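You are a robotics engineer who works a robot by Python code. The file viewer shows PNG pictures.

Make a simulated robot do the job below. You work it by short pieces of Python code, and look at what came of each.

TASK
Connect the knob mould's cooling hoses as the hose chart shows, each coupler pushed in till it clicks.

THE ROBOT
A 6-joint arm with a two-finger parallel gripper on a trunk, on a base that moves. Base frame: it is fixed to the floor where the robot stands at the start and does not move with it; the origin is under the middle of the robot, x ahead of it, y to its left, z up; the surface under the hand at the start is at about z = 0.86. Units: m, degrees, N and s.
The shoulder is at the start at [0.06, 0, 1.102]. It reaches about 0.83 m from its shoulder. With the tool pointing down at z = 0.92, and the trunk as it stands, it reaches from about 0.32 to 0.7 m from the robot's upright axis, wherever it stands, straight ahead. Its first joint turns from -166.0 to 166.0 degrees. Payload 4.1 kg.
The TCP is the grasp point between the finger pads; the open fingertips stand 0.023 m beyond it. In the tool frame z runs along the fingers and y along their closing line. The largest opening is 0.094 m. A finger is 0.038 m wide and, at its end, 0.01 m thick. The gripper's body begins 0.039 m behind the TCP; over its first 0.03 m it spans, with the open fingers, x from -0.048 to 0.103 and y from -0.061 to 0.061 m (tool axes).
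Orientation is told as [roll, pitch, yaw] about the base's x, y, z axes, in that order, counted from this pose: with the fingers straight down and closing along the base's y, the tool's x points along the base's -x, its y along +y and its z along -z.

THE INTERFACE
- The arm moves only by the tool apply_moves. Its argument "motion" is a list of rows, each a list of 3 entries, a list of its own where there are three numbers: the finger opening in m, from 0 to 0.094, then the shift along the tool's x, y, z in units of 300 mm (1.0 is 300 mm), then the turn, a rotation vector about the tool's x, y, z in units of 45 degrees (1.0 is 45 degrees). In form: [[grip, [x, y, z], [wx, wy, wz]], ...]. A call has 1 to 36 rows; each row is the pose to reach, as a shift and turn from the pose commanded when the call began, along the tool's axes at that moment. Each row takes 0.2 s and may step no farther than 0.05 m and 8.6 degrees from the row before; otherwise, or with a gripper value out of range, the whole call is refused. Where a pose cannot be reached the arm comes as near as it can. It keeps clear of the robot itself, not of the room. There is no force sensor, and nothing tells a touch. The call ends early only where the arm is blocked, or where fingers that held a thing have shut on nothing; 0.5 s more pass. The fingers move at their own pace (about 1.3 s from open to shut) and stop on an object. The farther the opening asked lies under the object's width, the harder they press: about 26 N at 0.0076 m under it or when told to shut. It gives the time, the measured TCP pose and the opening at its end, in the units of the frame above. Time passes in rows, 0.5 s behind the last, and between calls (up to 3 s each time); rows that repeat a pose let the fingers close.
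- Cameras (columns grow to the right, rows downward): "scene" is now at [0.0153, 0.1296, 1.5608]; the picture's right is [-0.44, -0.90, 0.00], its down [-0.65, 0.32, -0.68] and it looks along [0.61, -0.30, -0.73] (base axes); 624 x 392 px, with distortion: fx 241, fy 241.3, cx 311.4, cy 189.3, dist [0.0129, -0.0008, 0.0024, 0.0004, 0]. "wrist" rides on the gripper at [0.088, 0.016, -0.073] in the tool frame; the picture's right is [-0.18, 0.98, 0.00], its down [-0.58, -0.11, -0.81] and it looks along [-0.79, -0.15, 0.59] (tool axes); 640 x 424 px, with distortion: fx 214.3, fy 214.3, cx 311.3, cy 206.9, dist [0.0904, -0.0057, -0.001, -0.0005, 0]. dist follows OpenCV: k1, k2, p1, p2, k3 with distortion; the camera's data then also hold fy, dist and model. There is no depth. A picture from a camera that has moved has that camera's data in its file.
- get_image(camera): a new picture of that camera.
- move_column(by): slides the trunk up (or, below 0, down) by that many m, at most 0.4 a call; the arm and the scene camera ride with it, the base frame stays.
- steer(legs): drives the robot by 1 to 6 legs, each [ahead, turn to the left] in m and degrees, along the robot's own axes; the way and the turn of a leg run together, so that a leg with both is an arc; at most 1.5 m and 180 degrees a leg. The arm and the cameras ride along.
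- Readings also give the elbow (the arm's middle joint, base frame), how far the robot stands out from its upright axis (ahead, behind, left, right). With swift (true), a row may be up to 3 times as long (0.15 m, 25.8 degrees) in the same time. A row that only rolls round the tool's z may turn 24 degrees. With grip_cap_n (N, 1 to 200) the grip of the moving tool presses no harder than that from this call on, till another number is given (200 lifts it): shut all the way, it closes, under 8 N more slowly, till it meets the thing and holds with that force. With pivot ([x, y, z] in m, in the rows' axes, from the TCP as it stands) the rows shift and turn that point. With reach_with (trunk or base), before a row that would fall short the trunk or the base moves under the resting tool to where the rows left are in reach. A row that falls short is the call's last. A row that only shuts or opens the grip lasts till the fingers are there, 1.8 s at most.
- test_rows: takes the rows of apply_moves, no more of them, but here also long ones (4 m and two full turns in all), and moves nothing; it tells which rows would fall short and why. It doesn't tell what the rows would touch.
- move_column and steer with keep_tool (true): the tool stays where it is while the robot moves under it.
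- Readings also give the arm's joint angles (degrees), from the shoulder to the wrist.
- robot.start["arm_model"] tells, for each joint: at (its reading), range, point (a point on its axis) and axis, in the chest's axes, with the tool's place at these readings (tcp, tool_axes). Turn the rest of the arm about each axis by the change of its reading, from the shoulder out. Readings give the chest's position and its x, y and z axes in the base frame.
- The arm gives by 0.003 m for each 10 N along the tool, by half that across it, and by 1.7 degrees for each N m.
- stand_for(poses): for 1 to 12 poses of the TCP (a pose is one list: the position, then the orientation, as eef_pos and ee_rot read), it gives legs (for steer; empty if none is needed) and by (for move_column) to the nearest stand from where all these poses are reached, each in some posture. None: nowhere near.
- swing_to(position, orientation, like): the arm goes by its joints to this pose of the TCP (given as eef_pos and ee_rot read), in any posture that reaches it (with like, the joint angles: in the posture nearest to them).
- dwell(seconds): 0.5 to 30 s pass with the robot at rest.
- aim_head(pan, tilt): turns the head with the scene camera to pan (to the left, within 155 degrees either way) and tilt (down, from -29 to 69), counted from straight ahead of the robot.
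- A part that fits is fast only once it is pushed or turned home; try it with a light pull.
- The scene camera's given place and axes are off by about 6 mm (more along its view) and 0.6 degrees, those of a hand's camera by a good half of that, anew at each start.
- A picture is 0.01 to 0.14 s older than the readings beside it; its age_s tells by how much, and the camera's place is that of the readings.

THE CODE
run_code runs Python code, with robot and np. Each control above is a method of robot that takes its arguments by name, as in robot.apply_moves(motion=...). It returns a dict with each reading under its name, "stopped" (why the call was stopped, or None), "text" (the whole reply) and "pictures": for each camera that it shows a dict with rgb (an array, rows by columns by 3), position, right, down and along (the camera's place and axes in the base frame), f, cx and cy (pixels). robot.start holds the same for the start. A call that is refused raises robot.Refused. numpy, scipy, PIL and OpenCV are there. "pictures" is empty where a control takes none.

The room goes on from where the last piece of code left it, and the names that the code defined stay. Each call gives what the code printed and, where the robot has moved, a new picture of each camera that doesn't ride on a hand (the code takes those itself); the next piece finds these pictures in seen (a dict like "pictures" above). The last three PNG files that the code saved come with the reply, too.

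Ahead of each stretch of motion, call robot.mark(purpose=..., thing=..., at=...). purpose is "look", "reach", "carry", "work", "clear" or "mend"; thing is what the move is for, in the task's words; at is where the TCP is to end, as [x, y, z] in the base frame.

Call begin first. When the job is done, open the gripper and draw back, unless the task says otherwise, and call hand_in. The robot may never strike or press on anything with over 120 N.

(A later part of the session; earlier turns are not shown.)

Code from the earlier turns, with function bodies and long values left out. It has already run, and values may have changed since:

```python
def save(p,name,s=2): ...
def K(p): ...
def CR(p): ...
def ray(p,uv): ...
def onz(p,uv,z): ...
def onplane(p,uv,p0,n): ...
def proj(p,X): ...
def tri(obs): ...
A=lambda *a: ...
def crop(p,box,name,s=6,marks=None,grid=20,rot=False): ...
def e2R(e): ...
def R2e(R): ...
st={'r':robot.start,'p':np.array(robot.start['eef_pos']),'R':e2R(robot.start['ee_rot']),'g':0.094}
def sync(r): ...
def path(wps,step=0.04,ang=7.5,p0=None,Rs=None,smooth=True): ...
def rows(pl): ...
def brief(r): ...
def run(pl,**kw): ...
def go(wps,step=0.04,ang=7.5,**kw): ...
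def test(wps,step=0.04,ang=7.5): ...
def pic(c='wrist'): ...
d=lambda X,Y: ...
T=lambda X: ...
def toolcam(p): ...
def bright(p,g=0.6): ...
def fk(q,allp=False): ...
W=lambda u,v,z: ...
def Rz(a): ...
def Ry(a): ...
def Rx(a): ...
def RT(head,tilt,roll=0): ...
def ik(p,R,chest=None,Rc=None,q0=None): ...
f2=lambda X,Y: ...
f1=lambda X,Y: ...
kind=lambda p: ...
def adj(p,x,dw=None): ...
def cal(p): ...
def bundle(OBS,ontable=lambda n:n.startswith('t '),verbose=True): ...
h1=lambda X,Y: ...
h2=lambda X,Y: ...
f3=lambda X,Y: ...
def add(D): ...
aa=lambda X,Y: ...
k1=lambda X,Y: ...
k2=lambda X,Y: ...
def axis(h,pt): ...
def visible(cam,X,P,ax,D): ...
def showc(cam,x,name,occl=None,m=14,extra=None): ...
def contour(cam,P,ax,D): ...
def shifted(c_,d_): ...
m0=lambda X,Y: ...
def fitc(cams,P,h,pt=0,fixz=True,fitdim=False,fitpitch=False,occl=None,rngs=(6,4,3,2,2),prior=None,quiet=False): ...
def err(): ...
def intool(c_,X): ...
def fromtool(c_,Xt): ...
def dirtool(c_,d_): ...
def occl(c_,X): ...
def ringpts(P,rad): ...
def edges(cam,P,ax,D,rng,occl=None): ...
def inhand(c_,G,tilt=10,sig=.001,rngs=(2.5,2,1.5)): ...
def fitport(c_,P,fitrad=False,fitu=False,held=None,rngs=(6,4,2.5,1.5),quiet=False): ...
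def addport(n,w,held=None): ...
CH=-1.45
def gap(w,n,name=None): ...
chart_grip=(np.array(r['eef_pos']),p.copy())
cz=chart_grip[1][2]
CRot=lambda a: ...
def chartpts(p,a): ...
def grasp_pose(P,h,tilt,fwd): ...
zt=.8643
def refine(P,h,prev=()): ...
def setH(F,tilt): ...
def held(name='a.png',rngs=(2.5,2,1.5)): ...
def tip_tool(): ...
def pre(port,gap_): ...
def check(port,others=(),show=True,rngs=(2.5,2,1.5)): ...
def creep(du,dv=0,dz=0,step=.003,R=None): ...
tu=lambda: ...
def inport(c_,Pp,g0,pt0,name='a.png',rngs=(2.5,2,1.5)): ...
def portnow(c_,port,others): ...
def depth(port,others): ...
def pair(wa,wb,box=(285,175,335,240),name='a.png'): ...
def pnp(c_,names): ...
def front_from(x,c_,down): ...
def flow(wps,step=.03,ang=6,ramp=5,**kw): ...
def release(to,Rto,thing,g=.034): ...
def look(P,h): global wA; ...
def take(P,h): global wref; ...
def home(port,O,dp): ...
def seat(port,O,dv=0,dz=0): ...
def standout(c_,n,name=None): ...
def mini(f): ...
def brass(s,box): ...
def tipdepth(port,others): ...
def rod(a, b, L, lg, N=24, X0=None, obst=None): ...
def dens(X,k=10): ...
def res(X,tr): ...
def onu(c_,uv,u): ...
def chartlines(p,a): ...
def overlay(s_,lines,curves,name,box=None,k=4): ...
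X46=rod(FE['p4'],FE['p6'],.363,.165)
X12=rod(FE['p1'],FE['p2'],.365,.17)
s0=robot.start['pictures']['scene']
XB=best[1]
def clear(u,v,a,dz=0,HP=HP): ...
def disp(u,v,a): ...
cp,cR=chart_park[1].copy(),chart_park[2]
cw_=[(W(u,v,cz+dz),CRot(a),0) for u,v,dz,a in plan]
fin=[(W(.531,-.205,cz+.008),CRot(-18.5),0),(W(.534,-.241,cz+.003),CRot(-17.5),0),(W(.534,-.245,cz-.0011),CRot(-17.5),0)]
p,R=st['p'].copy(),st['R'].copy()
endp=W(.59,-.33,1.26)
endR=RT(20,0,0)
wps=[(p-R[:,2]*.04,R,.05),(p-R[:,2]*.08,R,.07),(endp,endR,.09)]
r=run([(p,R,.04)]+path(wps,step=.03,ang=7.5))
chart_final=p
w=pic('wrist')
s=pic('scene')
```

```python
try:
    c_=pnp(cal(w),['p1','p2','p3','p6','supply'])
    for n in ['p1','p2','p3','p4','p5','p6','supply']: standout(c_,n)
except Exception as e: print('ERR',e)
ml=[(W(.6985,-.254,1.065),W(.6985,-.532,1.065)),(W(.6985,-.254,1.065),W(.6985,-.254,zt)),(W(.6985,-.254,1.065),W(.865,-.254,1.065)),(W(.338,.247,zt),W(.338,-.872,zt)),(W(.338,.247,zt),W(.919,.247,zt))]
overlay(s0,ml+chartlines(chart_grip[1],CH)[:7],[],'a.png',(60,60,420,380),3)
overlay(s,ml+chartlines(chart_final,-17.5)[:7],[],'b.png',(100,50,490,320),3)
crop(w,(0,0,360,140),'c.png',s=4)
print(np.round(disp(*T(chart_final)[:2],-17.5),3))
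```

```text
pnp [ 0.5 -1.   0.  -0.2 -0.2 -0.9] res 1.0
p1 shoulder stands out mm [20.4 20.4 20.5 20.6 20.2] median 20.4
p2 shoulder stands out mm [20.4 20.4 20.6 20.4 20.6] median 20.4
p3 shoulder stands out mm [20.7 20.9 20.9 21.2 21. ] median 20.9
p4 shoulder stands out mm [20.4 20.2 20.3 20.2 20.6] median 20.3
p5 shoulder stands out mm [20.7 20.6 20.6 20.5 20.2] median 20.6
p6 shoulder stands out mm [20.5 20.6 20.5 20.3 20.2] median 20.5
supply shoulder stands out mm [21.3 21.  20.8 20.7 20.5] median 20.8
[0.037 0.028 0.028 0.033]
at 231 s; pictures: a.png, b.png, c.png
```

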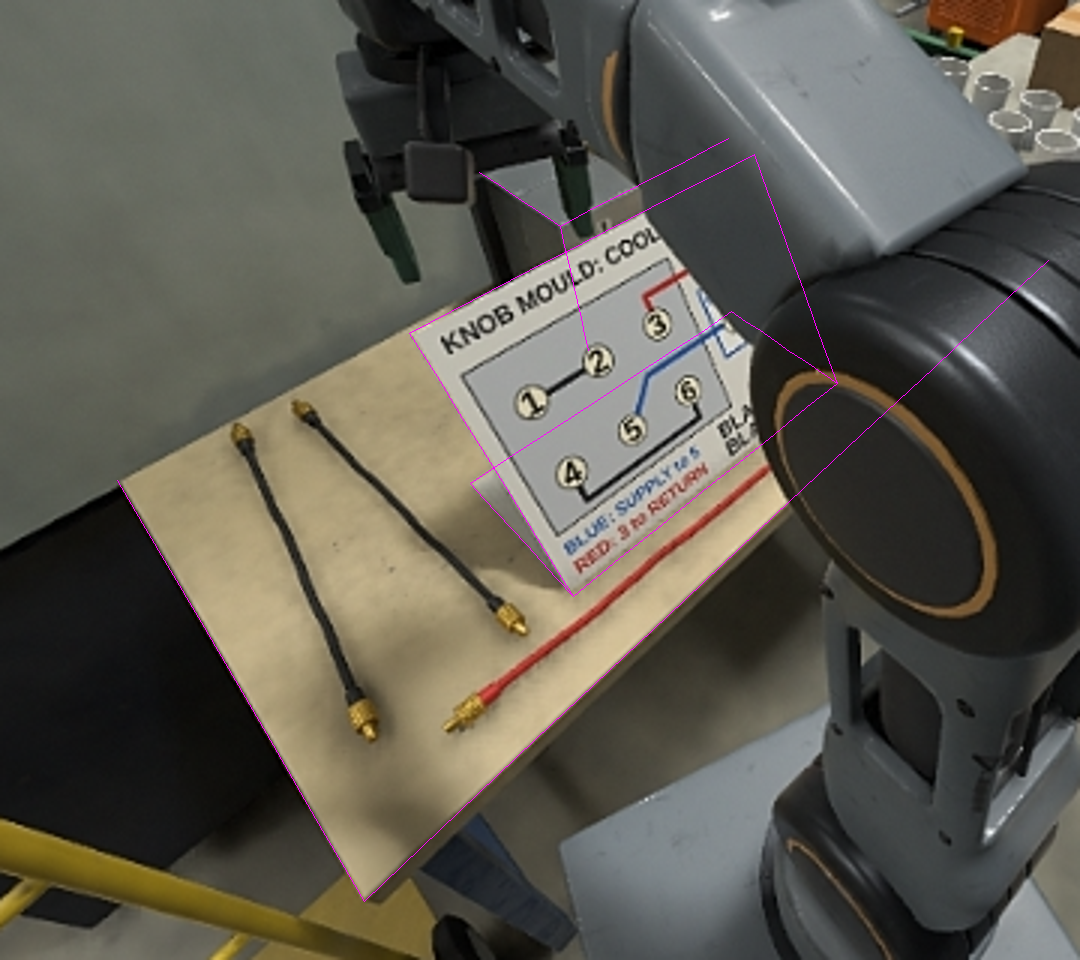

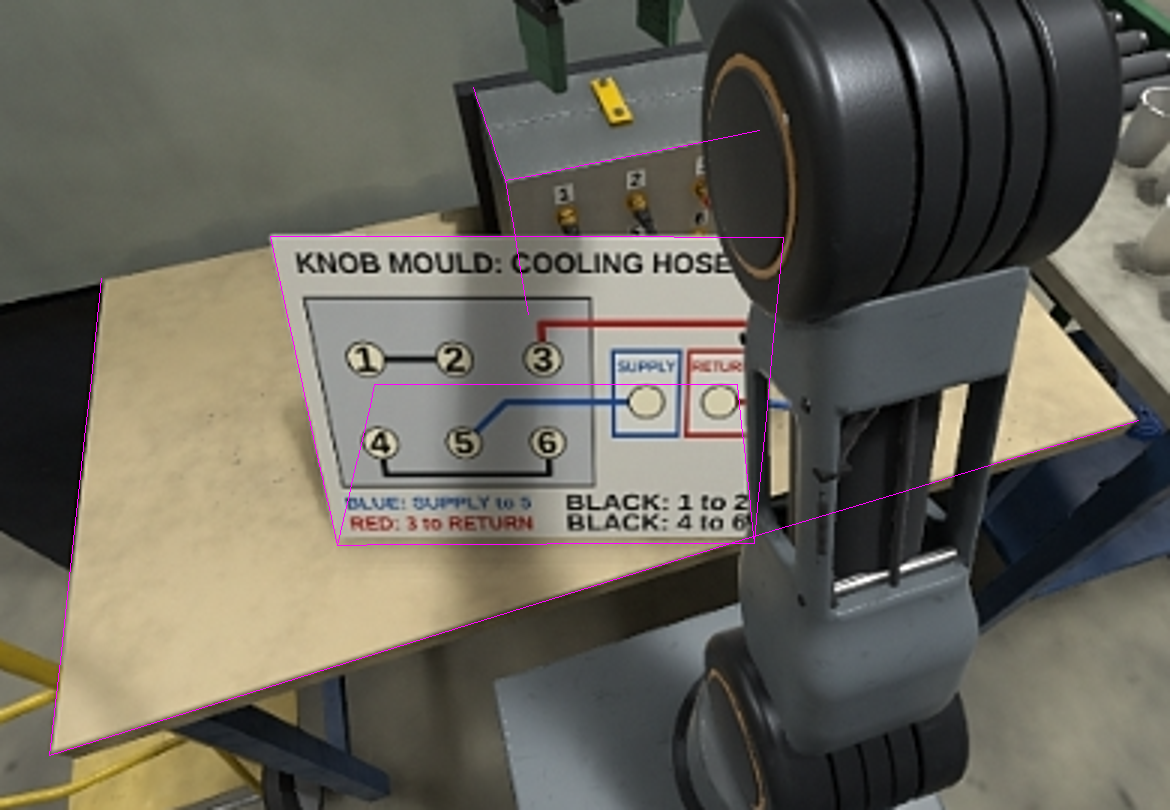

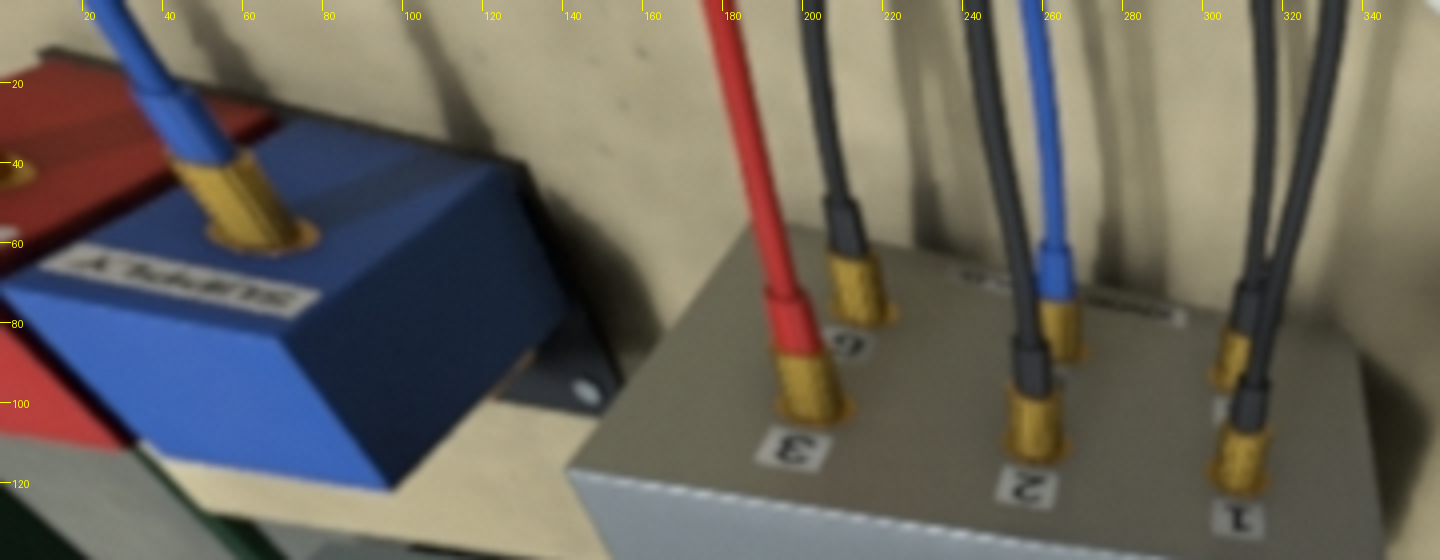

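Request:
hand_in()

```text
Handed in.
```

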